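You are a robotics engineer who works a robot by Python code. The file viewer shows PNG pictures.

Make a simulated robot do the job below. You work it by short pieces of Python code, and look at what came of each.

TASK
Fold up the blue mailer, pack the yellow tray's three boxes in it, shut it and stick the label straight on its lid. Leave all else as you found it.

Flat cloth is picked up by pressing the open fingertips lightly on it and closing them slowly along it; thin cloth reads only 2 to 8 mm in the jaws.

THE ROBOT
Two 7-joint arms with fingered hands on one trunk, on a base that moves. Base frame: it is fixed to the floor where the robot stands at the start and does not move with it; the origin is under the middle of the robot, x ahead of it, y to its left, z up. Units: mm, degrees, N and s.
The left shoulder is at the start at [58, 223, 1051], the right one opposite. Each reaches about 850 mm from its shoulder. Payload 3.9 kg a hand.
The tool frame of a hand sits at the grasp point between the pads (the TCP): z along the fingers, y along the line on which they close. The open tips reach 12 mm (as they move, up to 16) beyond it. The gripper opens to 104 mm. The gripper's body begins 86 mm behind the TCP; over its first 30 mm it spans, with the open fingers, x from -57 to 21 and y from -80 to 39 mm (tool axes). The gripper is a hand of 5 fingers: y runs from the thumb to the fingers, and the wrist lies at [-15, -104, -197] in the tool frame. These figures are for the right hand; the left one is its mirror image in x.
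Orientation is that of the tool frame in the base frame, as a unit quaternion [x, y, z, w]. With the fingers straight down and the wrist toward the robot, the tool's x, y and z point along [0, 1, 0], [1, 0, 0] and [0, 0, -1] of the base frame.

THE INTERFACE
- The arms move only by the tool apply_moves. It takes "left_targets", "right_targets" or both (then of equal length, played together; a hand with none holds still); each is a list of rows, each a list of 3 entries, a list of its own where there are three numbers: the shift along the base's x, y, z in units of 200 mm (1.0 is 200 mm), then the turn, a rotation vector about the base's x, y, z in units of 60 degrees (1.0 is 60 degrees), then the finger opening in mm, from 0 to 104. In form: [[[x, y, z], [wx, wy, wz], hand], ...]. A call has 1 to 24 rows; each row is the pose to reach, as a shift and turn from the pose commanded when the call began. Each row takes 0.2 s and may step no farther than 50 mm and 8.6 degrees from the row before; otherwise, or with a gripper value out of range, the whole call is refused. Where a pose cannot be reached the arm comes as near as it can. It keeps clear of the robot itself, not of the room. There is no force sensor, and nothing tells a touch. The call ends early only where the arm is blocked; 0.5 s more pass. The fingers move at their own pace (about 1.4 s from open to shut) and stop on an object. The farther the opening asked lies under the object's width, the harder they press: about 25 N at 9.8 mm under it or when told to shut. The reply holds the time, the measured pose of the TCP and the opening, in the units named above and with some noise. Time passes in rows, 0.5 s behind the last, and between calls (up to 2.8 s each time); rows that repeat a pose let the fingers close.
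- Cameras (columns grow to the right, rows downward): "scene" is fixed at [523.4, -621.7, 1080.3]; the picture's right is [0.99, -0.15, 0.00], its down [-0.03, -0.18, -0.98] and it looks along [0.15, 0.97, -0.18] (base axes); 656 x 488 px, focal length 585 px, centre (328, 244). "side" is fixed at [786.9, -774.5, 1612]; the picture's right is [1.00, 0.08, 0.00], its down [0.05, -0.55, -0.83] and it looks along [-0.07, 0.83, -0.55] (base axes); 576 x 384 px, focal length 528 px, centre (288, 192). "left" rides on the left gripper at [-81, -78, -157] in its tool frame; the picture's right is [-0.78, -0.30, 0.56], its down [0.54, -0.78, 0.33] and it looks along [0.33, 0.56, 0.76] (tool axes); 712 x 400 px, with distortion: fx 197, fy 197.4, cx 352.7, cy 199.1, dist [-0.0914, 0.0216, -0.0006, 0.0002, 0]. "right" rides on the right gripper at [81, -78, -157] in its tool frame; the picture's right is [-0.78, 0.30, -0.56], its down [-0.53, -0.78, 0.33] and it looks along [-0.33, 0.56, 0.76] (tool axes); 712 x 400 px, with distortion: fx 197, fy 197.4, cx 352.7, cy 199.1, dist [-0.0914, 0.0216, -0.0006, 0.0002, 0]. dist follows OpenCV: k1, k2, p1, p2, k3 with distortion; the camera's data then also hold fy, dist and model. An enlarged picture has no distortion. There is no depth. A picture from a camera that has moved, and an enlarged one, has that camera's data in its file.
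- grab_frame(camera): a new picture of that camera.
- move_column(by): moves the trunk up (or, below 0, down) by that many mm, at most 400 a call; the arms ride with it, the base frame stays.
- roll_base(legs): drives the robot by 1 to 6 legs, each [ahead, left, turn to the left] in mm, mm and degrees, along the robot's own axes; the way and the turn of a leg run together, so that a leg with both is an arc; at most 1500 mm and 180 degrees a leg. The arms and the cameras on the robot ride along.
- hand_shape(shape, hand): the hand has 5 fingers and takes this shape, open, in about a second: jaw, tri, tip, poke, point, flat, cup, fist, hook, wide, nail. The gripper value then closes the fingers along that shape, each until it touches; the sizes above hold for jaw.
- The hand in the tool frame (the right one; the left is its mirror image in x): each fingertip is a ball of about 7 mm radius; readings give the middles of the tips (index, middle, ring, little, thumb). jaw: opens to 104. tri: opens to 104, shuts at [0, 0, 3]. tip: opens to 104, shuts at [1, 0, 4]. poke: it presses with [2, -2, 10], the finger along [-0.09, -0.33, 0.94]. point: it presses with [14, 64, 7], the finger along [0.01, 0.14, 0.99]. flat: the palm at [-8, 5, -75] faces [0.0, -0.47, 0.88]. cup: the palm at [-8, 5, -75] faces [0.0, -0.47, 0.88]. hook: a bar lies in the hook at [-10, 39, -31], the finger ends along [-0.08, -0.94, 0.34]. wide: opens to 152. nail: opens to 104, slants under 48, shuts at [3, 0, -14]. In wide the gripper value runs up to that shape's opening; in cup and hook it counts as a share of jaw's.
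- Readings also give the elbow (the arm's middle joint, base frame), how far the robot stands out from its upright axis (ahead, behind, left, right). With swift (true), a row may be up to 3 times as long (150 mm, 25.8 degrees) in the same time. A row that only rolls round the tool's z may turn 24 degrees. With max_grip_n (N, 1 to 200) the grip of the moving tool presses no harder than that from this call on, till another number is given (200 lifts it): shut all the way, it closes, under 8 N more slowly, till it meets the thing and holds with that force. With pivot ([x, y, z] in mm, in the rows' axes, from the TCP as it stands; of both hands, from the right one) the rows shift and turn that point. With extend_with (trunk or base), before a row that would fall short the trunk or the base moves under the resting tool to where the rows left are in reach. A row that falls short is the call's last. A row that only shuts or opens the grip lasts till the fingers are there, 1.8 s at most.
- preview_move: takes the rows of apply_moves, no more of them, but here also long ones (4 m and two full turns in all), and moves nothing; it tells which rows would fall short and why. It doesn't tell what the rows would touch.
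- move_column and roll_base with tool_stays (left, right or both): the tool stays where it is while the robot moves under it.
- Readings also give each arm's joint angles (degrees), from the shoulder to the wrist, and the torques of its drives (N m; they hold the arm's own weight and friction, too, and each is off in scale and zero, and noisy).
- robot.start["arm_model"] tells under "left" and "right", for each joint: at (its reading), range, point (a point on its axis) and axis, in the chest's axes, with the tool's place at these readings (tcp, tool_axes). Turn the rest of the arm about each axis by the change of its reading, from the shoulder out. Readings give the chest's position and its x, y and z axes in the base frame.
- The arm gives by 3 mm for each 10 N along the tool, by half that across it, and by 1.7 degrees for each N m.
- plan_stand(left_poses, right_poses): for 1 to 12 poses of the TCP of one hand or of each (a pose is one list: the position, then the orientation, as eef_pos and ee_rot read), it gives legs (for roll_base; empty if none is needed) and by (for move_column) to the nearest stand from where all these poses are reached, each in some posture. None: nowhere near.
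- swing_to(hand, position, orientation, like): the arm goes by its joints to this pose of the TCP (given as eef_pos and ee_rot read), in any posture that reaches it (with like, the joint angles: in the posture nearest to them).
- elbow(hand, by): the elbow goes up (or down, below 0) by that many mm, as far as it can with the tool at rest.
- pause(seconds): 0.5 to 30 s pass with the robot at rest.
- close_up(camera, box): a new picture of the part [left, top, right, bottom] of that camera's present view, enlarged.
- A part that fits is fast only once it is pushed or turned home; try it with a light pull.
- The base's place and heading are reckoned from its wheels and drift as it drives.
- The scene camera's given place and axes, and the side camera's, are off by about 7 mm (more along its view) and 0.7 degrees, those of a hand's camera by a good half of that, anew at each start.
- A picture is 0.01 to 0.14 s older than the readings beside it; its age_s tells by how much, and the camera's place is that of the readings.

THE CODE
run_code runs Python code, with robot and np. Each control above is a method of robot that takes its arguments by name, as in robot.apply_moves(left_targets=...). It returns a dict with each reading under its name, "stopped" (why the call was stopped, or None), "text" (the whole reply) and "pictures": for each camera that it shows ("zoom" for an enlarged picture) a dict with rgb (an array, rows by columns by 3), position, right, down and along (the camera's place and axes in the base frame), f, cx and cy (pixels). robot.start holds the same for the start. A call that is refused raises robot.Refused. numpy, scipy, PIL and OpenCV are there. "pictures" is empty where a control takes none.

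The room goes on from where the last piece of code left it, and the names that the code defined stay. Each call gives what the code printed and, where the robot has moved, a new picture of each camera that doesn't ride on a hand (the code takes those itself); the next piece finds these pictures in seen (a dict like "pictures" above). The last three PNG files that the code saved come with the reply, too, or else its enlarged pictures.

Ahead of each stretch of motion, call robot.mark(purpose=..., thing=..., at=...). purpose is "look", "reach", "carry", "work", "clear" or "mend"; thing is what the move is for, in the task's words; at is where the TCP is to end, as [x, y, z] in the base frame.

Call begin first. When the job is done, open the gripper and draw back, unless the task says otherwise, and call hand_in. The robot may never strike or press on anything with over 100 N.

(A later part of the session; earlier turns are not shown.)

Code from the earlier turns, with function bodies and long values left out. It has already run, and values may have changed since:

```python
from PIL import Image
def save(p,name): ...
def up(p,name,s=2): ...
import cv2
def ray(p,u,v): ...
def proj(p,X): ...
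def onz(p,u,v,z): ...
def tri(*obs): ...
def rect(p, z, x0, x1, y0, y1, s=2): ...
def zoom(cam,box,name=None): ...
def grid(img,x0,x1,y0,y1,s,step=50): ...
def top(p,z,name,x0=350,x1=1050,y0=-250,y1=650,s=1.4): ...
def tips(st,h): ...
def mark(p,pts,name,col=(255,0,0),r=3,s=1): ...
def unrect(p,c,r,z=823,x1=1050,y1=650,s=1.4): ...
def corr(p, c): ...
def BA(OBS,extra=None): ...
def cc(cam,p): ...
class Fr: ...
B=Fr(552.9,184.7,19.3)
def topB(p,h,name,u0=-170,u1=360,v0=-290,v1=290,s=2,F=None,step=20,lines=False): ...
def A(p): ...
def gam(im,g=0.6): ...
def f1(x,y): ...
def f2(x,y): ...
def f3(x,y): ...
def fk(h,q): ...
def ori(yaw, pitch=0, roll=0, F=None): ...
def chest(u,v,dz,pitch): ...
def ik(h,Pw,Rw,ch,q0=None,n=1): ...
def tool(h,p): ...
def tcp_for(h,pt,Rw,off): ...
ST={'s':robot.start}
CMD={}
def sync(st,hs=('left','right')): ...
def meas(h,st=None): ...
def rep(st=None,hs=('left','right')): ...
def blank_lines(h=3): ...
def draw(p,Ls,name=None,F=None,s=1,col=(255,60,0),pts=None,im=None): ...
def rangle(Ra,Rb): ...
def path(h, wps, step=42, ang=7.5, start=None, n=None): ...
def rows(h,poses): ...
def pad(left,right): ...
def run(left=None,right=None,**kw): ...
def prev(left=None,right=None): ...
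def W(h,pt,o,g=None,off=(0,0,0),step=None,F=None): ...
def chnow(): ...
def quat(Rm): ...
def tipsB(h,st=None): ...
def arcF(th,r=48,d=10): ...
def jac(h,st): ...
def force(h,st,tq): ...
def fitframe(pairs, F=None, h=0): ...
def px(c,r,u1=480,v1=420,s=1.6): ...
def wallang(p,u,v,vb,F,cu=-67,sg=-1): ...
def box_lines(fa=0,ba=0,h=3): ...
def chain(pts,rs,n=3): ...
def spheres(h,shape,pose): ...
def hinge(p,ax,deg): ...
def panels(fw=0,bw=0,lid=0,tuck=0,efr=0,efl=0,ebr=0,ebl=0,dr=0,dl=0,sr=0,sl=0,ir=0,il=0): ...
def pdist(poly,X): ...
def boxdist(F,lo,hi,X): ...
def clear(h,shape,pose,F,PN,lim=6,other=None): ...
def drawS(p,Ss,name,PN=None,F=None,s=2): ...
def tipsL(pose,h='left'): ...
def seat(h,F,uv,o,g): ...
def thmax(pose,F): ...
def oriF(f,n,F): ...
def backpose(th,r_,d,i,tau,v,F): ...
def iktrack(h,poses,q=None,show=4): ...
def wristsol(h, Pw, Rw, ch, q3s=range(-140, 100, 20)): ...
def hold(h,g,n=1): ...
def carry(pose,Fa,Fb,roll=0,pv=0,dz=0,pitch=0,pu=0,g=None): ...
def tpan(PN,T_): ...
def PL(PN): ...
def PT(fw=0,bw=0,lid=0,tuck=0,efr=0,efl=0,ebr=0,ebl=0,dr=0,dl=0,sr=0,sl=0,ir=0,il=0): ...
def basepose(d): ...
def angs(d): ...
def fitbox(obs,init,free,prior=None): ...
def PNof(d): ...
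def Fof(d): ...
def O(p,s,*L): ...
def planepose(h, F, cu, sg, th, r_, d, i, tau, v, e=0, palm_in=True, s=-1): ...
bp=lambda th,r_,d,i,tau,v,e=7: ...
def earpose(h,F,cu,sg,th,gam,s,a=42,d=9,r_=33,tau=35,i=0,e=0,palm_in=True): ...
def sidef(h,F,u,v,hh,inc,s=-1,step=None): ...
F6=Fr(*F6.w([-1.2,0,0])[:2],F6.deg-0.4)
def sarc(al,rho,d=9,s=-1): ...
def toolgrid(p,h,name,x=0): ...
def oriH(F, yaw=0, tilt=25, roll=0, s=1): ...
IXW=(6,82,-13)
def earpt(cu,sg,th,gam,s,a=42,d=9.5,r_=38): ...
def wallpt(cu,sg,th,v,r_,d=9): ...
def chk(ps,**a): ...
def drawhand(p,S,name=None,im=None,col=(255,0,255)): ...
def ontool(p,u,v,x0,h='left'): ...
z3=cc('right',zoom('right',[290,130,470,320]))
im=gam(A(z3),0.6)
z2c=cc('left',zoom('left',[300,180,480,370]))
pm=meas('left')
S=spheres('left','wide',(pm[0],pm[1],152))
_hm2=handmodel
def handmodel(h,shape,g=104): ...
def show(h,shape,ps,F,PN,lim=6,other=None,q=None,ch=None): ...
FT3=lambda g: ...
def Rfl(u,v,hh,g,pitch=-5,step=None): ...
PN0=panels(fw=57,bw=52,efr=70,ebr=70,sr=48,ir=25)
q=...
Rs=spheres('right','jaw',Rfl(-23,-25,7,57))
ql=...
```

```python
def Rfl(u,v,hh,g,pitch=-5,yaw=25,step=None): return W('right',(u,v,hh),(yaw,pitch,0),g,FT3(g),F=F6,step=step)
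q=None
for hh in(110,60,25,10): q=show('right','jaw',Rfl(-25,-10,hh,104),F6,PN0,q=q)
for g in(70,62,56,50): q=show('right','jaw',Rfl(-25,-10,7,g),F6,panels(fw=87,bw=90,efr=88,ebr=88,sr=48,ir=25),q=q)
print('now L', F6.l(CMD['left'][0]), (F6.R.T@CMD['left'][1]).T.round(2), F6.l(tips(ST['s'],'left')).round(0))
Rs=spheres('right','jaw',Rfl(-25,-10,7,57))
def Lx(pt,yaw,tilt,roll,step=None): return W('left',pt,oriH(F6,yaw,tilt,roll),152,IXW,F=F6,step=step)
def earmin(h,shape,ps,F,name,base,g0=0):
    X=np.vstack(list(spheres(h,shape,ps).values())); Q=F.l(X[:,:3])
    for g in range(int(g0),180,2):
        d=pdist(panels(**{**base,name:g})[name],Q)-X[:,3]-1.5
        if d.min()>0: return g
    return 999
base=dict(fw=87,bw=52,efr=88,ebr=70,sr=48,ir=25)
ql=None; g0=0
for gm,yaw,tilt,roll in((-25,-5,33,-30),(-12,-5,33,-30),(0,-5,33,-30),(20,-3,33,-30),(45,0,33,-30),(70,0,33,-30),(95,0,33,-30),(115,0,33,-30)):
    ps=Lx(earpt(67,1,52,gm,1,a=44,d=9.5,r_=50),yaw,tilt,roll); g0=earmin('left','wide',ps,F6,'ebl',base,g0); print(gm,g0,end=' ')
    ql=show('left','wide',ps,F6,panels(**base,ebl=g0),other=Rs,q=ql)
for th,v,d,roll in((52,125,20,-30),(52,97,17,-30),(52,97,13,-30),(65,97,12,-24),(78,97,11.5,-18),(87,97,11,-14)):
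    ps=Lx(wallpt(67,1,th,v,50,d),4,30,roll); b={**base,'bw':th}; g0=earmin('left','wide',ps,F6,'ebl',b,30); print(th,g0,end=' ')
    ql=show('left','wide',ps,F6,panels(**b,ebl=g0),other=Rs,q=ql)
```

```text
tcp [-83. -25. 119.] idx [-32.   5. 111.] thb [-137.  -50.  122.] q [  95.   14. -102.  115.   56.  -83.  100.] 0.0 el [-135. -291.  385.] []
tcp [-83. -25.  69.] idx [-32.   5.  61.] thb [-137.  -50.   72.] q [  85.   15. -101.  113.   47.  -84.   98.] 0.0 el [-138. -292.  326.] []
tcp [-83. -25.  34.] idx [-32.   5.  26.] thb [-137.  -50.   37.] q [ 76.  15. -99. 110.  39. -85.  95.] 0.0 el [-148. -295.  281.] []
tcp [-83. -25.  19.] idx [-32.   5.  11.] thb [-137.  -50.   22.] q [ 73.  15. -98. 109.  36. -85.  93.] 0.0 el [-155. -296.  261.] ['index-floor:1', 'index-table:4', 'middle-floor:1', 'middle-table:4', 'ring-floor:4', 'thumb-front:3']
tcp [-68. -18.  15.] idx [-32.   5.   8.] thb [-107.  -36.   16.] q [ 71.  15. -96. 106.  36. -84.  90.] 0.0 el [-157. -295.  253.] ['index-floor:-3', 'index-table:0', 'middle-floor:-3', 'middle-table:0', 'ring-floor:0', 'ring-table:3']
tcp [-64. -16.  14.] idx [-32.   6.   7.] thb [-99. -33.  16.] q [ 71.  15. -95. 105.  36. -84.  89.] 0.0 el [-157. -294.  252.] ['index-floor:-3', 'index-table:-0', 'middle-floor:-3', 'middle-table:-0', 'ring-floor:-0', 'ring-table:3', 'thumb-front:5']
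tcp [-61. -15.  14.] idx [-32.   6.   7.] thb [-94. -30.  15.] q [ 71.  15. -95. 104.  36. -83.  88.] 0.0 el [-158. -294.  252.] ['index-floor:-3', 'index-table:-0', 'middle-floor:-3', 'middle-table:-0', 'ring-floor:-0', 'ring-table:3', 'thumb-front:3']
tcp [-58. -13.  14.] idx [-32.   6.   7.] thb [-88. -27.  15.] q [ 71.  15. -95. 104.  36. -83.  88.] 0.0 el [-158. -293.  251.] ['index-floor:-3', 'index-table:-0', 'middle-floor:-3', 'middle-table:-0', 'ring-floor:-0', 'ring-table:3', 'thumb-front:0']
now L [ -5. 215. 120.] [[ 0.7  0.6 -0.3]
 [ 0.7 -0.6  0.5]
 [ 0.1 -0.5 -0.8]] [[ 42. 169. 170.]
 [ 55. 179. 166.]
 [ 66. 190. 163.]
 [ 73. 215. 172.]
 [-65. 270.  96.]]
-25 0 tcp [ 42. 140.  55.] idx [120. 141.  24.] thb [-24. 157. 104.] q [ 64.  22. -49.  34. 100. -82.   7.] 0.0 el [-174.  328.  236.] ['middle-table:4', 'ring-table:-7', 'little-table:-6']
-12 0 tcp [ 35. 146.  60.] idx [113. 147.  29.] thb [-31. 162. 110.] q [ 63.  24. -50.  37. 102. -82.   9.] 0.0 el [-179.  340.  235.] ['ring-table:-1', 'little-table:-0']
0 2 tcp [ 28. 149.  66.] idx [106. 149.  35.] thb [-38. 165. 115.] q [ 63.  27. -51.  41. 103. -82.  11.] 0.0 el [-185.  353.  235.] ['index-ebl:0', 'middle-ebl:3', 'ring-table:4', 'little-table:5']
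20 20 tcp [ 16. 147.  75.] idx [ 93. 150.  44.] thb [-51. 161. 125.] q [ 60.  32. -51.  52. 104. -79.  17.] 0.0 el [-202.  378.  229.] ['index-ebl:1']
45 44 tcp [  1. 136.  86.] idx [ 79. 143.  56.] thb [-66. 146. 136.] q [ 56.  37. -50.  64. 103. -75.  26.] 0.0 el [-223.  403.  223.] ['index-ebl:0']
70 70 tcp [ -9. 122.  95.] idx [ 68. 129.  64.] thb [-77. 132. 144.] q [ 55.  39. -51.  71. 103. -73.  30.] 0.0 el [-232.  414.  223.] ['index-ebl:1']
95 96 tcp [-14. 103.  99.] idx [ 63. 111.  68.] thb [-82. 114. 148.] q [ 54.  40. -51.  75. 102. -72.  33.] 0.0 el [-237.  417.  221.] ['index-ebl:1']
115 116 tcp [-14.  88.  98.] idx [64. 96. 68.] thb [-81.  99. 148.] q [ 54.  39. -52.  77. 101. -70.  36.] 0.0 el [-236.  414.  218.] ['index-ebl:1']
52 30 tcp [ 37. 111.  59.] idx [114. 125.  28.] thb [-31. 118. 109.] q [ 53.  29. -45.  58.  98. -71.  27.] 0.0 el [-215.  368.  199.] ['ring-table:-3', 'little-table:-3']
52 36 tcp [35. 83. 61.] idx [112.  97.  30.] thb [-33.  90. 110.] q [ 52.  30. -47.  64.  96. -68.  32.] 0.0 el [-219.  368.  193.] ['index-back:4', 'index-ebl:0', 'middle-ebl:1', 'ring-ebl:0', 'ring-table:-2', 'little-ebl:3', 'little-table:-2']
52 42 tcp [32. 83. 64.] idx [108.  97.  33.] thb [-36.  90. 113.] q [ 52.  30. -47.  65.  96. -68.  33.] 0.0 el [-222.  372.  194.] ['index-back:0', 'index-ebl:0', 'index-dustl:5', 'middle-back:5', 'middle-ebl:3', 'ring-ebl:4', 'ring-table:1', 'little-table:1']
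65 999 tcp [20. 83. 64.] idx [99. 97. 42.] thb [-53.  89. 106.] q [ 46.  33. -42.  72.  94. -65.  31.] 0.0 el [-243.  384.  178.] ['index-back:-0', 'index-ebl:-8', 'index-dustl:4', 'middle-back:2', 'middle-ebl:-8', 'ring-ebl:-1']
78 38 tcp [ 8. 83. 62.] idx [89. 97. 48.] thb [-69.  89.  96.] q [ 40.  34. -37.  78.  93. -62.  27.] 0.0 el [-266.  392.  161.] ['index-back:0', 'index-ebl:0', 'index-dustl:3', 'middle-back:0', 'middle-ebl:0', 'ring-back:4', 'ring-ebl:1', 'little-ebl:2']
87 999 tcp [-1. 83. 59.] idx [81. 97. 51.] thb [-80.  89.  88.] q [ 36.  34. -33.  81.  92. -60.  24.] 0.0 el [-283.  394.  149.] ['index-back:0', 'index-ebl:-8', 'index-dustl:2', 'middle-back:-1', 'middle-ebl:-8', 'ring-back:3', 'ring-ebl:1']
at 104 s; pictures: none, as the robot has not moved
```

```python
def trayd(S):
    X=np.vstack(list(S.values())); return (boxdist(B,(155,205,0),(440,385,25),X[:,:3])-X[:,3]).min()
def chk(h,shape,ps,F,PN,lim=6,other=None,q=None,every=1):
    for i,p_ in enumerate(ps):
        if i%every and i!=len(ps)-1: continue
        PN_=PN(i) if callable(PN) else PN
        o=other(i) if callable(other) else other
        td=trayd(spheres(h,shape,p_)); print(i,'' if td>25 else f'TRAY {td:.0f}',end=' ')
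        q=show(h,shape,p_,F,PN_,lim,o,q)
    return q
pR=path('right',[Rfl(-25,-60,165,104,0,50),Rfl(-25,-10,95,104),Rfl(-25,-10,30,104,step=30),Rfl(-25,-10,3,104,step=14)])
pR+=[Rfl(-25,-10,hh,g) for hh,g in((2,94),(1,84),(1,74),(0,64),(0,55),(0,55))]
E0=earpt(67,1,52,-12,1,a=41,d=10,r_=57)
pL=path('left',[Lx((85,192,105),-12,45,-22),Lx((118,178,55),-5,38,-28,step=30),Lx(E0,-5,38,-28,step=18)])
chk('right','jaw',pR,F6,PN0)
chk('left','wide',pL,F6,PN0,other=lambda i:spheres('right','jaw',pR[min(i,len(pR)-1)]))
prev(pL,pR)
```

```text
0  tcp [ -48. -206.  176.] idx [ -46. -147.  177.] thb [ -55. -265.  169.] q [ 66.  65. -62. 128.  88. -59.  -4.] 0.0 el [-315. -516.  311.] []
1  tcp [ -54. -181.  175.] idx [ -45. -122.  176.] thb [ -69. -238.  169.] q [ 72.  60. -68. 131.  77. -60.  14.] 0.0 el [-289. -503.  315.] []
2  tcp [ -60. -156.  174.] idx [-43. -99. 173.] thb [ -82. -211.  169.] q [ 77.  55. -74. 132.  68. -63.  31.] 0.0 el [-259. -484.  322.] []
3  tcp [ -65. -132.  172.] idx [-41. -77. 171.] thb [ -94. -184.  169.] q [ 83.  48. -80. 132.  61. -68.  46.] 0.0 el [-228. -459.  335.] []
4  tcp [ -70. -108.  170.] idx [-39. -57. 168.] thb [-106. -156.  168.] q [ 88.  41. -87. 131.  57. -72.  60.] 0.0 el [-199. -428.  354.] []
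5  tcp [-74. -84. 165.] idx [-37. -38. 161.] thb [-116. -127.  164.] q [ 93.  34. -92. 128.  55. -76.  73.] 0.0 el [-174. -392.  374.] []
6  tcp [-79. -56. 149.] idx [-36. -14. 143.] thb [-125.  -93.  149.] q [ 95.  25. -97. 123.  55. -78.  84.] 0.0 el [-153. -350.  382.] []
7  tcp [-82. -33. 125.] idx [-35.   3. 119.] thb [-133.  -64.  127.] q [  94.   18. -100.  118.   54.  -81.   93.] 0.0 el [-140. -312.  377.] []
8  tcp [-83. -25. 101.] idx [-32.   5.  93.] thb [-137.  -50.  104.] q [  92.   15. -102.  114.   53.  -83.   99.] 0.0 el [-135. -291.  364.] []
9  tcp [-83. -25.  69.] idx [-32.   5.  61.] thb [-137.  -50.   72.] q [  85.   15. -101.  113.   47.  -84.   98.] 0.0 el [-138. -293.  325.] []
10  tcp [-83. -25.  40.] idx [-32.   5.  32.] thb [-137.  -50.   43.] q [ 78.  15. -99. 111.  41. -85.  96.] 0.0 el [-146. -294.  289.] []
11  tcp [-83. -25.  23.] idx [-32.   5.  15.] thb [-137.  -50.   26.] q [ 74.  15. -98. 109.  37. -85.  94.] 0.0 el [-153. -295.  266.] ['index-floor:4', 'middle-floor:4', 'thumb-front:5']
12  tcp [-83. -25.  12.] idx [-32.   5.   4.] thb [-137.  -50.   15.] q [ 71.  16. -97. 109.  35. -86.  92.] 0.0 el [-158. -296.  252.] ['index-floor:-6', 'index-table:-3', 'middle-floor:-6', 'middle-table:-3', 'ring-floor:-3', 'ring-table:-0', 'thumb-front:-0']
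13  tcp [-78. -23.  11.] idx [-32.   5.   3.] thb [-128.  -46.   14.] q [ 70.  15. -96. 108.  35. -85.  91.] 0.0 el [-159. -296.  249.] ['index-floor:-8', 'index-table:-5', 'middle-floor:-8', 'middle-table:-5', 'ring-floor:-5', 'ring-table:-2', 'thumb-front:-6']
14  tcp [-74. -21.   9.] idx [-32.   5.   2.] thb [-119.  -42.   12.] q [ 70.  15. -96. 106.  34. -85.  90.] 0.0 el [-160. -295.  247.] ['index-floor:-9', 'index-table:-6', 'middle-floor:-9', 'middle-table:-6', 'ring-floor:-6', 'ring-table:-3', 'thumb-front:-11']
15  tcp [-69. -19.   9.] idx [-32.   5.   2.] thb [-110.  -38.   11.] q [ 70.  15. -95. 105.  34. -84.  89.] 0.0 el [-160. -295.  246.] ['index-floor:-9', 'index-table:-6', 'middle-floor:-9', 'middle-table:-6', 'ring-floor:-6', 'ring-table:-3', 'thumb-front:-12', 'thumb-table:5']
16  tcp [-65. -16.   7.] idx [-32.   5.   1.] thb [-101.  -33.    9.] q [ 69.  15. -95. 104.  34. -84.  88.] 0.0 el [-161. -294.  244.] ['index-floor:-8', 'index-table:-7', 'middle-floor:-8', 'middle-table:-7', 'ring-floor:-7', 'ring-table:-4', 'thumb-front:-13', 'thumb-table:1']
17  tcp [-61. -15.   7.] idx [-32.   6.   0.] thb [-93. -30.   8.] q [ 69.  15. -94. 104.  34. -83.  87.] 0.0 el [-161. -294.  243.] ['index-floor:-8', 'index-table:-7', 'middle-floor:-8', 'middle-table:-7', 'ring-floor:-7', 'ring-table:-4', 'thumb-front:-12', 'thumb-table:1']
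18  tcp [-61. -15.   7.] idx [-32.   6.   0.] thb [-93. -30.   8.] q [ 69.  15. -94. 104.  34. -83.  87.] 0.0 el [-161. -294.  243.] ['index-floor:-8', 'index-table:-7', 'middle-floor:-8', 'middle-table:-7', 'ring-floor:-7', 'ring-table:-4', 'thumb-front:-12', 'thumb-table:1']
0  tcp [ -5. 215. 121.] idx [ 51. 172. 165.] thb [-68. 267. 102.] q [ 51.  39. -31.  63. 108. -79. -51.] 0.0 el [-245.  418.  211.] []
1  tcp [ -5. 214. 122.] idx [ 59. 175. 160.] thb [-72. 263. 110.] q [ 53.  40. -34.  63. 108. -78. -43.] 0.0 el [-240.  421.  221.] []
2  tcp [ -4. 214. 122.] idx [ 65. 178. 153.] thb [-75. 259. 118.] q [ 56.  40. -38.  62. 107. -78. -36.] 0.0 el [-235.  422.  231.] []
3  tcp [ -3. 213. 123.] idx [ 71. 181. 146.] thb [-77. 254. 127.] q [ 59.  40. -43.  60. 107. -78. -29.] 0.0 el [-228.  421.  241.] []
4  tcp [ -2. 212. 123.] idx [ 76. 184. 137.] thb [-77. 249. 135.] q [ 62.  40. -47.  58. 107. -79. -22.] 0.0 el [-220.  418.  251.] []
5  tcp [ -1. 210. 123.] idx [ 79. 187. 129.] thb [-75. 243. 143.] q [ 65.  39. -51.  56. 107. -80. -16.] 0.0 el [-212.  414.  261.] []
6  tcp [  1. 208. 123.] idx [ 82. 189. 120.] thb [-73. 237. 152.] q [ 68.  38. -55.  53. 107. -82. -10.] 0.0 el [-203.  407.  271.] []
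7  tcp [  3. 206. 123.] idx [ 85. 191. 111.] thb [-68. 231. 160.] q [ 70.  36. -59.  49. 107. -84.  -5.] 0.0 el [-193.  398.  279.] []
8  tcp [  8. 202. 121.] idx [ 88. 192. 101.] thb [-61. 224. 163.] q [ 72.  34. -60.  45. 107. -86.  -0.] 0.0 el [-185.  387.  282.] []
9 TRAY 22 tcp [ 29. 189.  97.] idx [109. 185.  73.] thb [-40. 208. 143.] q [ 70.  28. -56.  36. 103. -86.   1.] 0.0 el [-172.  356.  270.] []
10 TRAY 2 tcp [ 41. 174.  79.] idx [120. 174.  51.] thb [-27. 190. 127.] q [ 68.  24. -52.  31. 100. -84.   3.] 0.0 el [-167.  336.  260.] []
11 TRAY 5 tcp [ 43. 159.  68.] idx [122. 159.  41.] thb [-24. 175. 116.] q [ 67.  23. -52.  34. 100. -83.   5.] 0.0 el [-170.  334.  251.] []
12 TRAY 10 tcp [ 38. 144.  62.] idx [117. 143.  35.] thb [-30. 160. 110.] q [ 64.  25. -53.  41. 101. -80.   8.] 0.0 el [-179.  344.  241.] ['ring-table:5']
rows 19 every row is in reach
left fingertips at the last pose, as now bent (base frame): [[669.0, 352.0, 854.0], [663.0, 362.0, 842.0], [659.0, 376.0, 833.0], [656.0, 404.0, 834.0], [521.0, 371.0, 930.0]]
right fingertips at the last pose, as now bent (base frame): [[539.0, 224.0, 820.0], [548.0, 209.0, 818.0], [554.0, 194.0, 822.0], [560.0, 180.0, 841.0], [436.0, 170.0, 830.0]]
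at 106 s; pictures: scene, side
```

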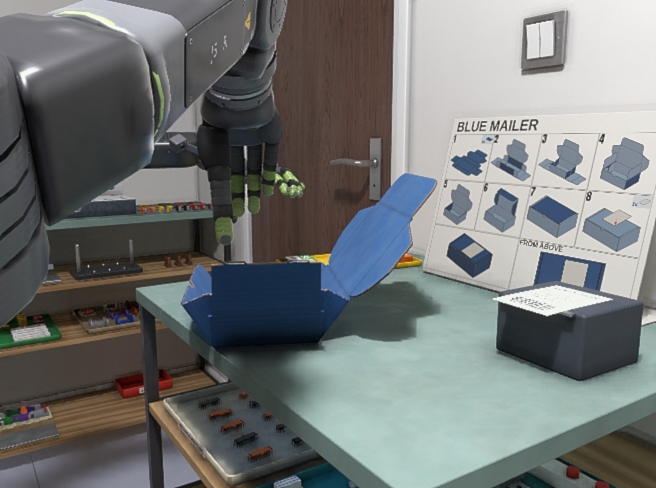

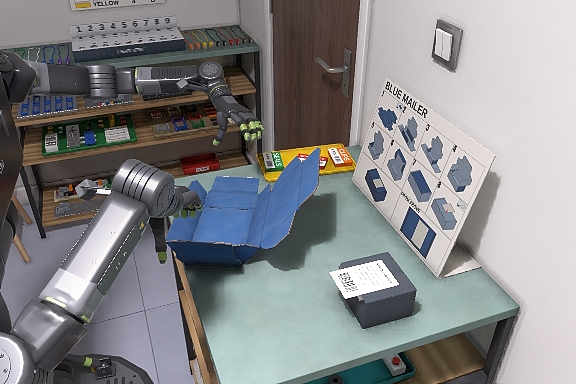

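```python
def Rfl(u,v,hh,g,pitch=-7,yaw=25,step=None): return W('right',(u,v,hh),(yaw,pitch,0),g,FT3(g),F=F6,step=step)
pR=path('right',[Rfl(-25,-60,165,104,0,50),Rfl(-26,-10,95,104),Rfl(-26,-10,30,104,step=30),Rfl(-26,-10,3,104,step=14)])
pR+=[Rfl(-26,-10,hh,g) for hh,g in((2,94),(1,84),(1,74),(0,64),(0,55),(0,55))]
pL=path('left',[Lx((80,182,105),-8,45,-22),Lx((108,171,58),-3,40,-28,step=26),Lx((118,160,42),-3,40,-28,step=14),Lx(E0+[0,2,0],-3,40,-28,step=14)])
print([round(trayd(spheres('left','wide',p_))) for p_ in pL])
bad=[(i,clear('left','wide',p_,F6,PN0,3)) for i,p_ in enumerate(pL) if clear('left','wide',p_,F6,PN0,3)]; print(bad)
if not bad:
    robot.mark(purpose='reach',thing="blue mailer's floor, front wall and left back ear",at=[float(x) for x in pR[-1][0]])
    tq0={h:np.array(ST['s'][h+'_joint torques']) for h in('left','right')}
    r=run(pL,pR,max_grip_n=25)
    print(F6.l(tips(r,'right')).round(1)); print(F6.l(tips(r,'left')).round(1))
    ps=cc('scene',robot.grab_frame(camera='scene')['pictures']['scene']); pd_=cc('side',zoom('side',[130,110,370,290]))
    PN=panels(fw=86,bw=52,efr=85,ebr=70,sr=48,ir=25)
    draw(ps,PL(PN),'a.png',s=2,F=F6); draw(pd_,PL(PN),'b.png',s=2,F=F6)
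    pl=cc('left',robot.grab_frame(camera='left')['pictures']['left']); pr=cc('right',robot.grab_frame(camera='right')['pictures']['right'])
    Image.fromarray(np.vstack([draw(pl,PL(PN),F=F6,s=1.5),draw(pr,PL(PN),F=F6,s=1.5)])).save('c.png')
```

```text
[127, 118, 109, 100, 90, 81, 71, 62, 53, 37, 11, 5, 6, 10]
[]
rows 19
left tcp [ 90.2 144.5  62.4] err [ 0.7 -1.8  0.2] rot [-0.2  0.2 -0.1] grip 151.4 q [70, 29, -73, 44, 116, -72, 9] elb [-173.  362.  267.]
right tcp [-56.3  33.   18. ] err [0.8 2.1 9.8] rot [ 0.5 -1.7  0.2] grip 55.3 q [56, 14, -78, 104, 26, -91, 75] elb [-192. -289.  184.]
[[-32.2   8.5  10.8]
 [-25.4  -7.7  10.5]
 [-19.  -22.5  14.8]
 [ -8.6 -34.6  25.7]
 [-94.7 -27.1  18.5]]
[[118.4 144.6  35.5]
 [113.1 155.7  23.7]
 [108.8 167.7  13.9]
 [105.1 197.2  16.4]
 [-29.5 158.2 111.5]]
at 112 s; pictures: scene, side, a.png, b.png, c.png
```

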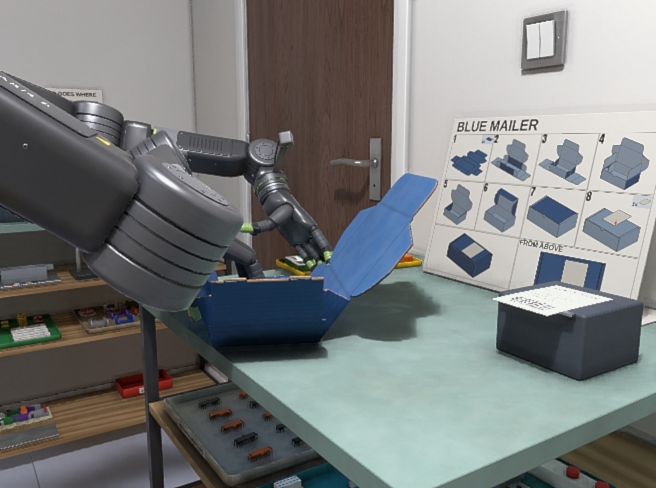

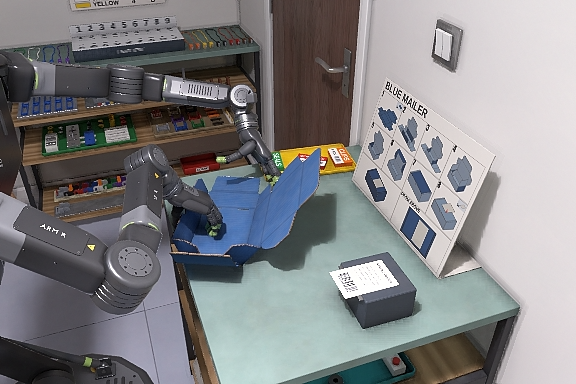

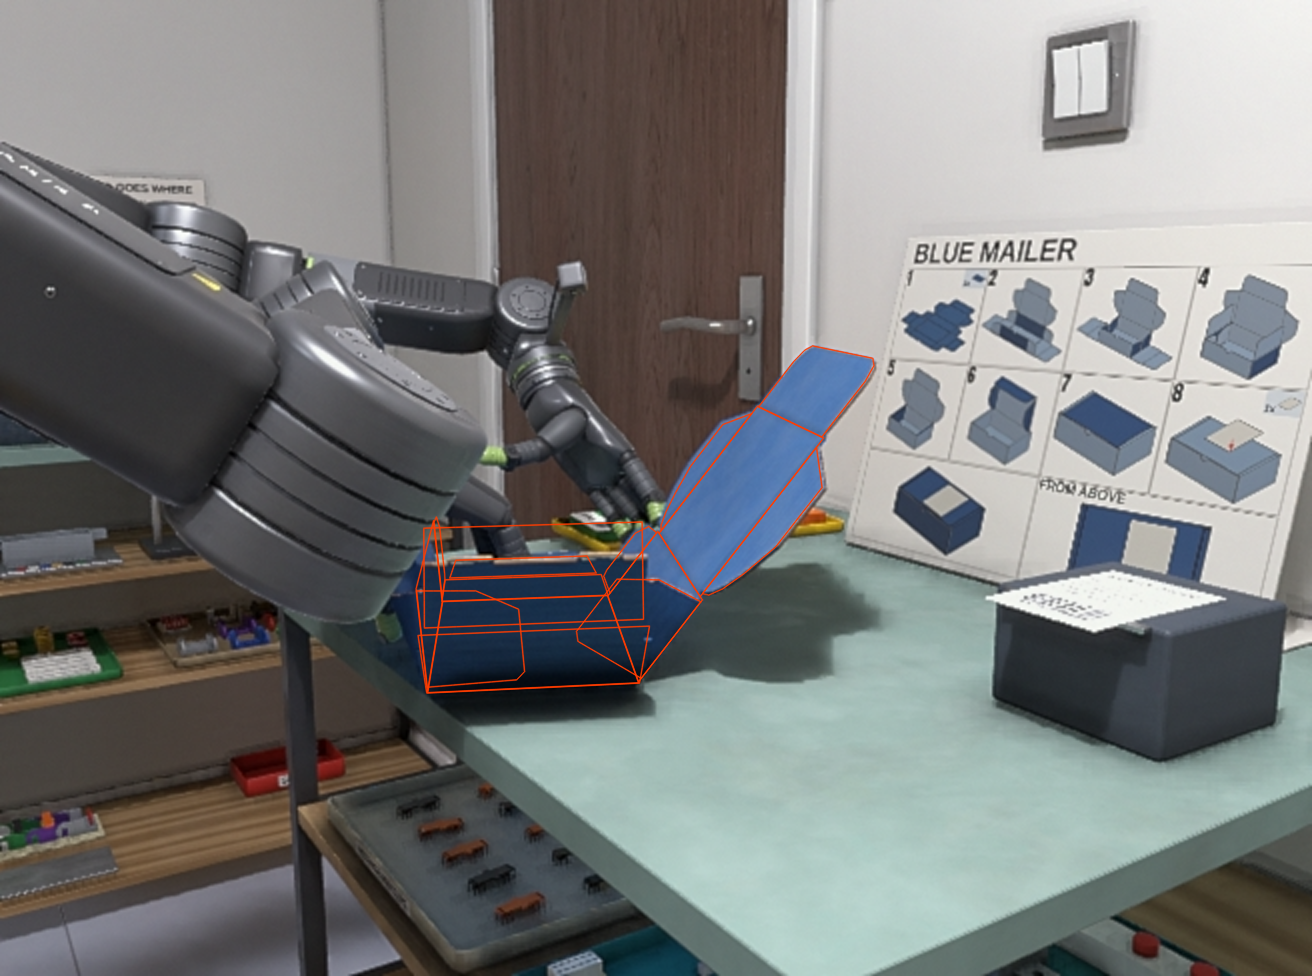

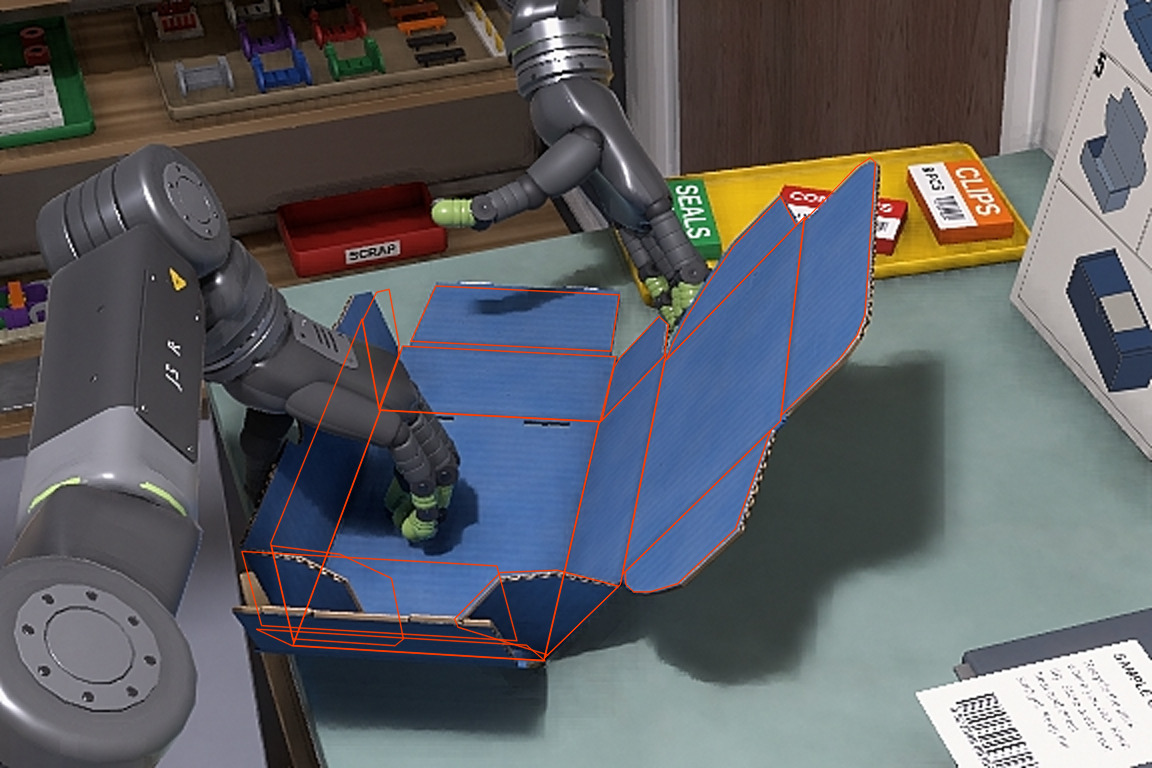

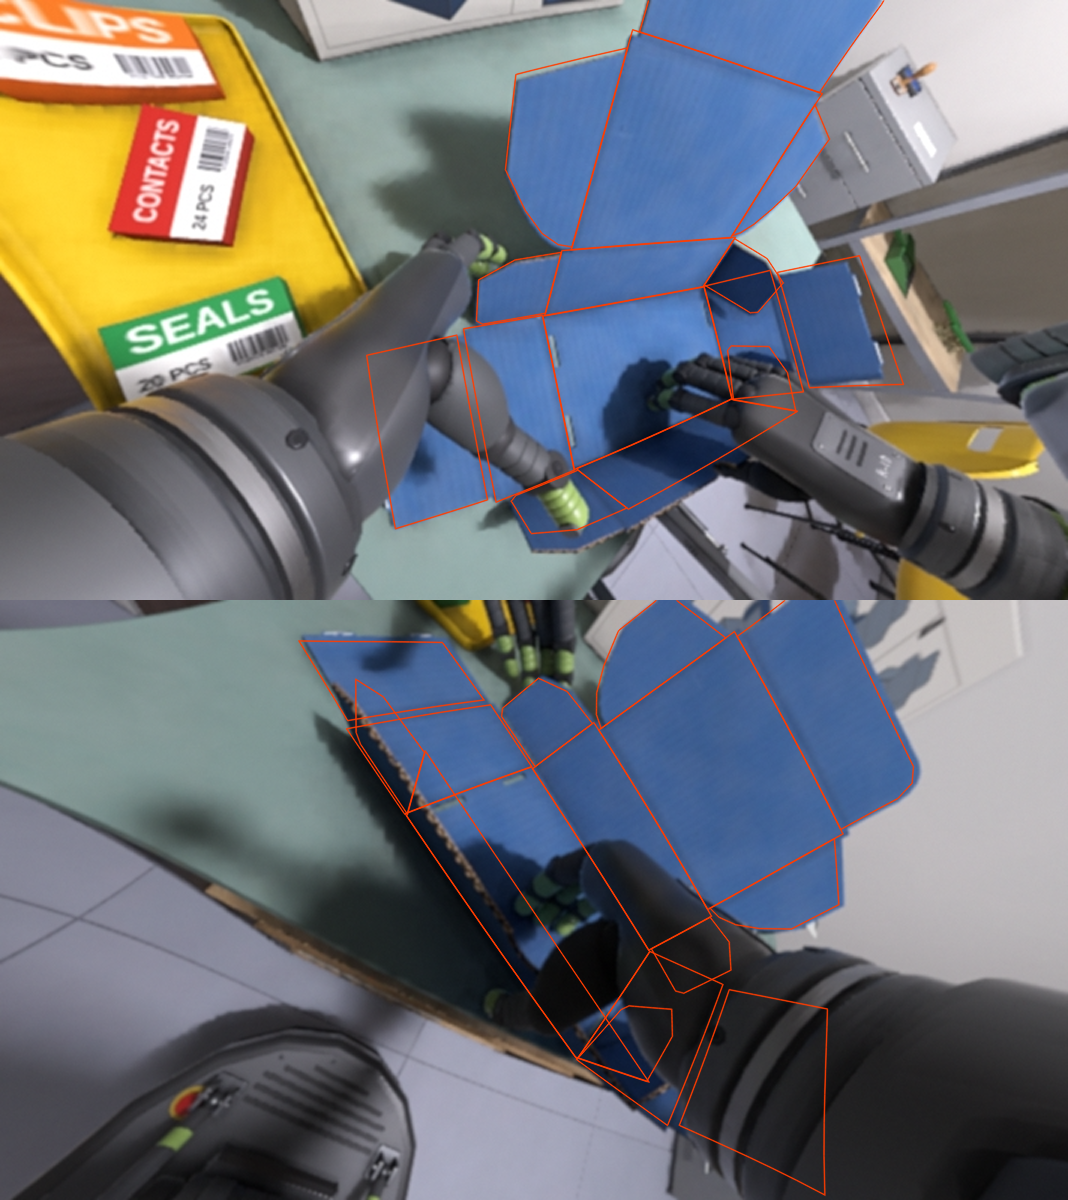

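```python
za=cc('side',zoom('side',[165,220,275,293])); 
zb=cc('left',zoom('left',[310,130,620,380]))
def ov(p,PN,s=2,g=0.65,F=None,pts=None):
    im=cv2.resize(gam(A(p),g),None,fx=s,fy=s,interpolation=cv2.INTER_CUBIC)
    return draw(p,PL(PN),F=F or F6,s=s,im=im,pts=pts)
PN=panels(fw=72,bw=52,efr=72,ebr=70,sr=36,ir=25)
Image.fromarray(ov(za,PN)).save('a.png'); Image.fromarray(ov(zb,PN)).save('b.png')
```

```text
at 112 s; pictures: a.png, b.png
```

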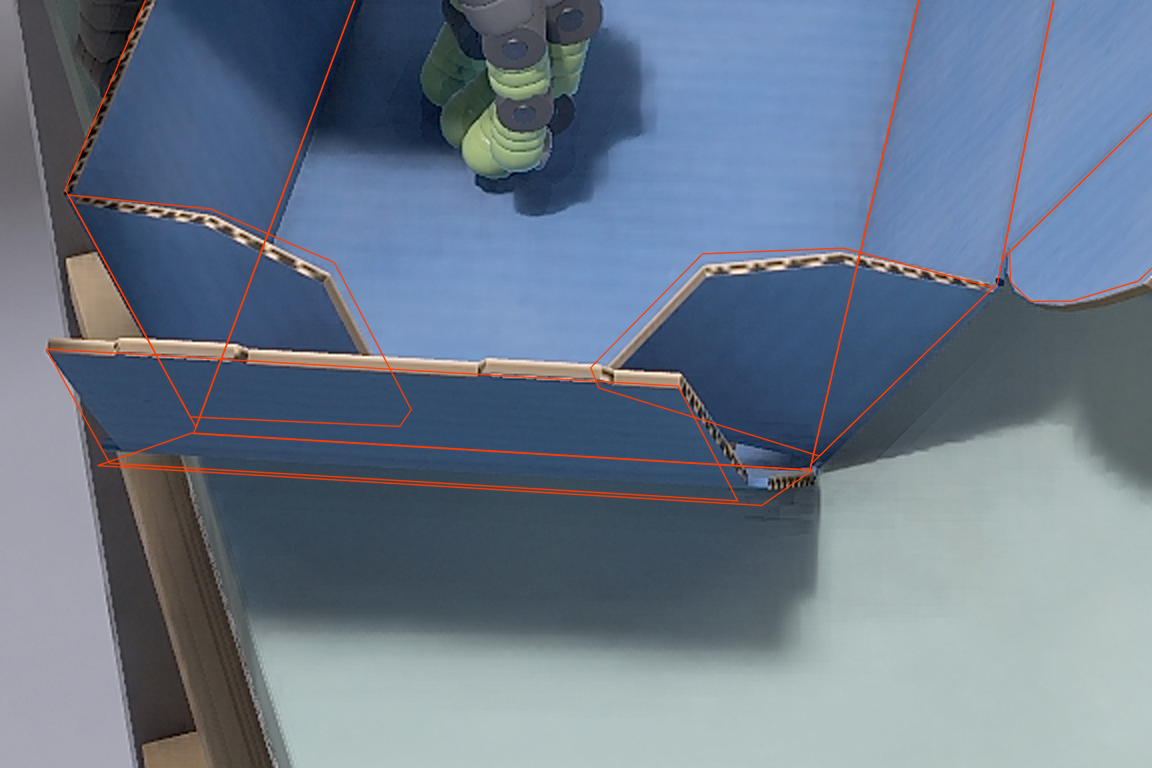

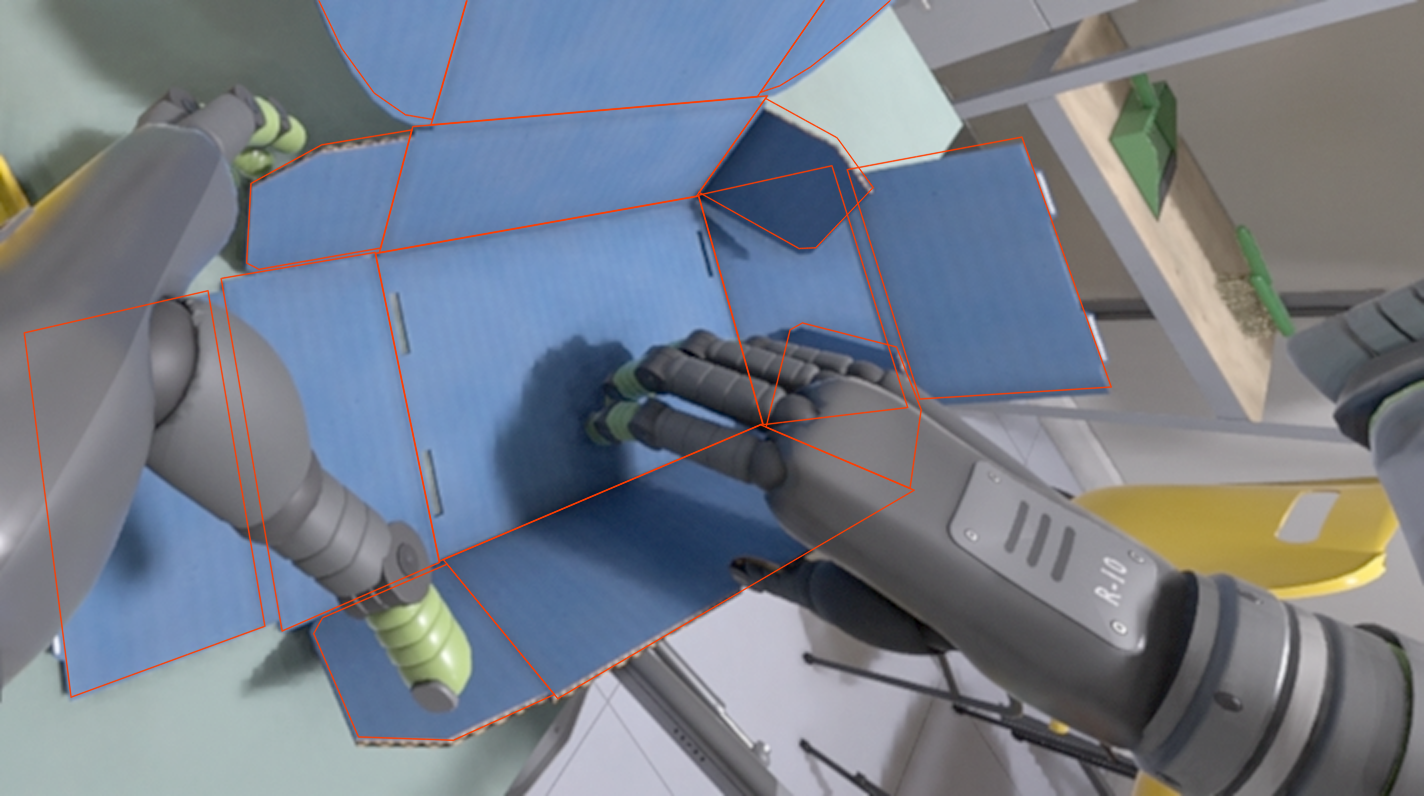

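```python
pR=path('right',[Rfl(-26,-10,-8,40,-14)],n=6)
wp=[Lx(earpt(67,1,52,g,1,a=41,d=9.5,r_=56),y,40,-28,step=15) for g,y in((0,-3),(22,-2),(45,0),(70,0),(92,0),(112,0))]
wp+=[Lx(earpt(67,1,52,80,1,a=40,d=16,r_=56),0,40,-28,step=22),Lx(earpt(67,1,52,48,1,a=22,d=16,r_=56),2,39,-28,step=22),Lx(wallpt(67,1,52,108,57,19),3,38,-28,step=16),Lx(wallpt(67,1,52,96,57,15),4,37,-28,step=12)]
pL=path('left',wp); n1=len(pL)
ths=[(56,56,13,36,-27),(63,54,12.5,34,-25),(71,52,12,32,-22),(79,50,11,31,-19),(86,48,10.5,30,-16)]
pL+=path('left',[Lx(wallpt(67,1,th,96,r_,d),4,t,ro,step=8) for th,r_,d,t,ro in ths],start=pL[-1])
Rs=spheres('right','jaw',pR[-1])
def PNi(i):
    if i<n1: return panels(fw=86,bw=52,efr=68,ebr=68,sr=15,ir=25,ebl=50 if i>7 else 0)
    x=F6.l(spheres('left','wide',pL[i])['index'][-1,:3]); th=np.interp(x[0],[81,87,95,102,108],[86,79,71,63,56])
    return panels(fw=86,bw=th,efr=68,ebr=68,sr=15,ir=25,ebl=50)
chk('left','wide',pL,F6,PNi,other=Rs)
chk('right','jaw',pR[-1:],F6,PNi(len(pL)-1))
prev(pL,pR)
```

```text
0 TRAY 11 tcp [ 26. 145.  70.] idx [105. 147.  43.] thb [-42. 157. 118.] q [ 63.  30. -55.  50. 101. -77.  14.] 0.0 el [-193.  368.  241.] ['index-ebl:-6', 'middle-ebl:-5', 'ring-ebl:2']
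1 TRAY 18 tcp [ 15. 143.  79.] idx [ 94. 146.  51.] thb [-53. 154. 127.] q [ 62.  33. -55.  57. 101. -76.  18.] 0.0 el [-204.  386.  241.] ['index-ebl:0', 'middle-ebl:-2', 'ring-ebl:-3']
2  tcp [  6. 135.  86.] idx [ 85. 141.  59.] thb [-63. 145. 135.] q [ 60.  36. -55.  64. 101. -74.  23.] 0.0 el [-216.  401.  239.] []
3  tcp [ -3. 126.  93.] idx [ 76. 132.  66.] thb [-71. 135. 141.] q [ 60.  38. -56.  69. 101. -73.  27.] 0.0 el [-222.  410.  240.] []
4  tcp [ -8. 113.  97.] idx [ 71. 120.  70.] thb [-77. 123. 146.] q [ 59.  39. -56.  73. 101. -72.  29.] 0.0 el [-226.  414.  240.] []
5  tcp [-10.  98.  98.] idx [ 69. 104.  71.] thb [-78. 107. 147.] q [ 59.  39. -57.  76. 100. -70.  32.] 0.0 el [-226.  413.  238.] []
6  tcp [-10. 102.  98.] idx [ 69. 108.  70.] thb [-78. 111. 146.] q [ 59.  39. -57.  75. 100. -71.  32.] 0.0 el [-226.  414.  238.] []
7  tcp [ -5. 123.  95.] idx [ 74. 129.  67.] thb [-73. 132. 143.] q [ 59.  38. -56.  70. 101. -72.  28.] 0.0 el [-223.  412.  240.] []
8  tcp [ 14. 124.  81.] idx [ 92. 132.  54.] thb [-55. 132. 129.] q [ 59.  35. -54.  64.  99. -72.  26.] 0.0 el [-215.  395.  232.] ['index-ebl:4']
9  tcp [ 25. 119.  71.] idx [103. 128.  44.] thb [-44. 126. 119.] q [ 58.  32. -53.  61.  98. -72.  25.] 0.0 el [-210.  382.  226.] []
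10  tcp [ 34. 106.  64.] idx [113. 117.  37.] thb [-34. 113. 112.] q [ 58.  30. -53.  60.  96. -71.  26.] 0.0 el [-206.  371.  220.] []
11  tcp [40. 95. 62.] idx [118. 106.  35.] thb [-29. 101. 110.] q [ 57.  29. -52.  60.  95. -69.  27.] 0.0 el [-205.  365.  217.] ['index-dustl:1', 'ring-table:5']
12  tcp [36. 84. 65.] idx [114.  96.  37.] thb [-33.  89. 112.] q [ 56.  30. -52.  64.  94. -68.  31.] 0.0 el [-211.  370.  212.] ['index-back:1', 'index-lid:5', 'index-ebl:1', 'index-dustl:-4']
13  tcp [29. 83. 67.] idx [108.  96.  41.] thb [-42.  89. 113.] q [ 53.  31. -50.  68.  94. -67.  31.] 0.0 el [-222.  378.  204.] ['index-back:-2', 'index-lid:3', 'index-ebl:-2', 'index-dustl:-3', 'middle-back:3', 'middle-ebl:3']
14  tcp [21. 83. 67.] idx [101.  96.  45.] thb [-51.  88. 110.] q [ 49.  33. -46.  71.  94. -65.  31.] 0.0 el [-236.  386.  191.] ['index-back:-1', 'index-lid:5', 'index-ebl:-1', 'index-dustl:-1', 'middle-back:2', 'middle-ebl:2']
15  tcp [14. 82. 66.] idx [94. 96. 47.] thb [-61.  88. 105.] q [ 45.  33. -42.  75.  93. -63.  30.] 0.0 el [-251.  390.  179.] ['index-back:-1', 'index-ebl:-1', 'index-dustl:0', 'middle-back:0', 'middle-ebl:0', 'ring-back:4', 'ring-ebl:4']
16  tcp [ 6. 82. 64.] idx [87. 96. 48.] thb [-70.  88.  99.] q [ 41.  34. -39.  77.  92. -62.  28.] 0.0 el [-265.  394.  168.] ['index-back:-1', 'index-ebl:-1', 'index-dustl:1', 'middle-back:-1', 'middle-ebl:-1', 'ring-back:3', 'ring-ebl:2']
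17  tcp [-0. 82. 60.] idx [81. 96. 49.] thb [-78.  88.  91.] q [ 38.  34. -35.  80.  92. -61.  25.] 0.0 el [-279.  394.  156.] ['index-back:-1', 'index-ebl:-1', 'index-dustl:3', 'middle-back:-2', 'middle-ebl:-2', 'ring-back:1', 'ring-ebl:1']
0  tcp [-54. -11.   2.] idx [-33.   6.  -8.] thb [-79. -23.   7.] q [ 72.  14. -94.  95.  47. -79.  81.] 0.0 el [-156. -283.  260.] ['index-floor:-9', 'index-table:-8', 'middle-floor:-9', 'middle-table:-8', 'ring-floor:-8', 'ring-table:-8', 'little-floor:-1', 'little-table:2', 'thumb-floor:4', 'thumb-front:-15', 'thumb-table:-0']
rows 18 every row is in reach
left fingertips at the last pose, as now bent (base frame): [[633.0, 305.0, 868.0], [628.0, 312.0, 853.0], [624.0, 323.0, 842.0], [615.0, 351.0, 838.0], [471.0, 300.0, 911.0]]
right fingertips at the last pose, as now bent (base frame): [[524.0, 217.0, 810.0], [531.0, 202.0, 810.0], [538.0, 188.0, 814.0], [550.0, 175.0, 825.0], [464.0, 183.0, 828.0]]
at 112 s; pictures: scene, side
```

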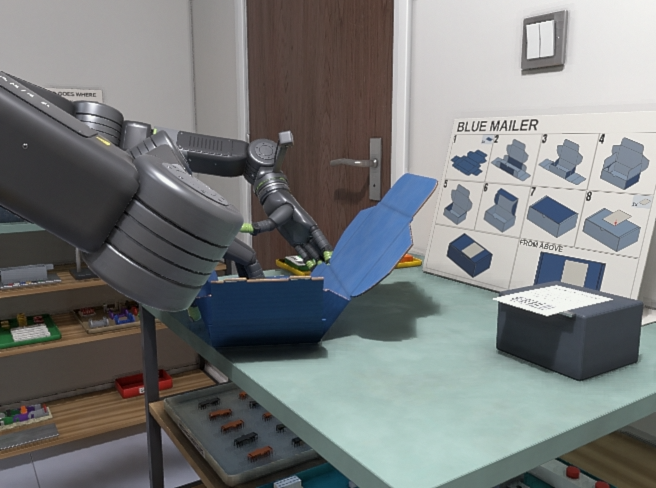

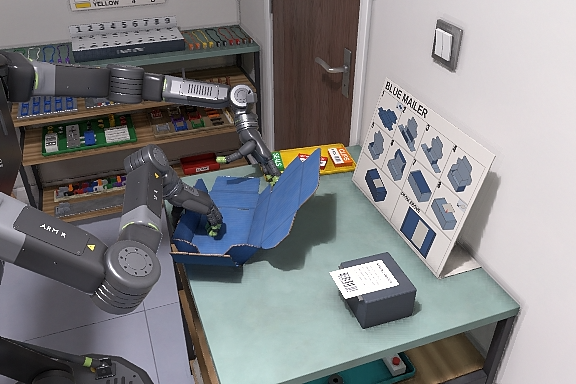

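```python
robot.mark(purpose='work',thing="blue mailer's long walls and left back ear",at=[float(x) for x in pL[-1][0]])
r=run(pL,pR)
print(F6.l(tips(r,'right')).round(1)); print(F6.l(tips(r,'left')).round(1))
def look(PN,F=None,sb=[130,110,370,290],lb=None):
    global ps,pd_,pl,pr
    F=F or F6
    ps=cc('scene',robot.grab_frame(camera='scene')['pictures']['scene']); pd_=cc('side',zoom('side',sb))
    Image.fromarray(ov(pd_,PN,F=F,g=0.8)).save('a.png')
    pl=cc('left',zoom('left',lb) if lb else robot.grab_frame(camera='left')['pictures']['left']); pr=cc('right',robot.grab_frame(camera='right')['pictures']['right'])
    Image.fromarray(ov(pl,PN,F=F,g=0.75)).save('b.png'); Image.fromarray(ov(pr,PN,F=F,g=0.7)).save('c.png')
look(panels(fw=86,bw=86,efr=68,ebr=68,sr=15,ir=25,ebl=50),lb=[310,100,620,380])
```

```text
rows 18
left tcp [ 33.4 102.   61.2] err [0.5 0.8 1.2] rot [-0.3  0.1 -0.3] grip 151.9 q [55, 45, -68, 80, 116, -43, 20] elb [-249.  442.  227.]
right tcp [-42.3  35.8  19.1] err [ 6.3  4.2 16.6] rot [ 1.2 -2.5 -0. ] grip 42.0 q [57, 13, -75, 98, 33, -90, 70] elb [-187. -280.  191.]
[[-27.2  11.4  11.3]
 [-23.5  -4.4  10.5]
 [-16.8 -18.9  14. ]
 [ -5.6 -31.9  24.1]
 [-74.  -15.5  21.9]]
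[[ 82.8  98.1  50.3]
 [ 78.5 104.9  34.6]
 [ 73.4 114.9  23.3]
 [ 65.  143.4  20. ]
 [-79.7  91.9  92.4]]
at 116 s; pictures: scene, side, a.png, b.png, c.png
```

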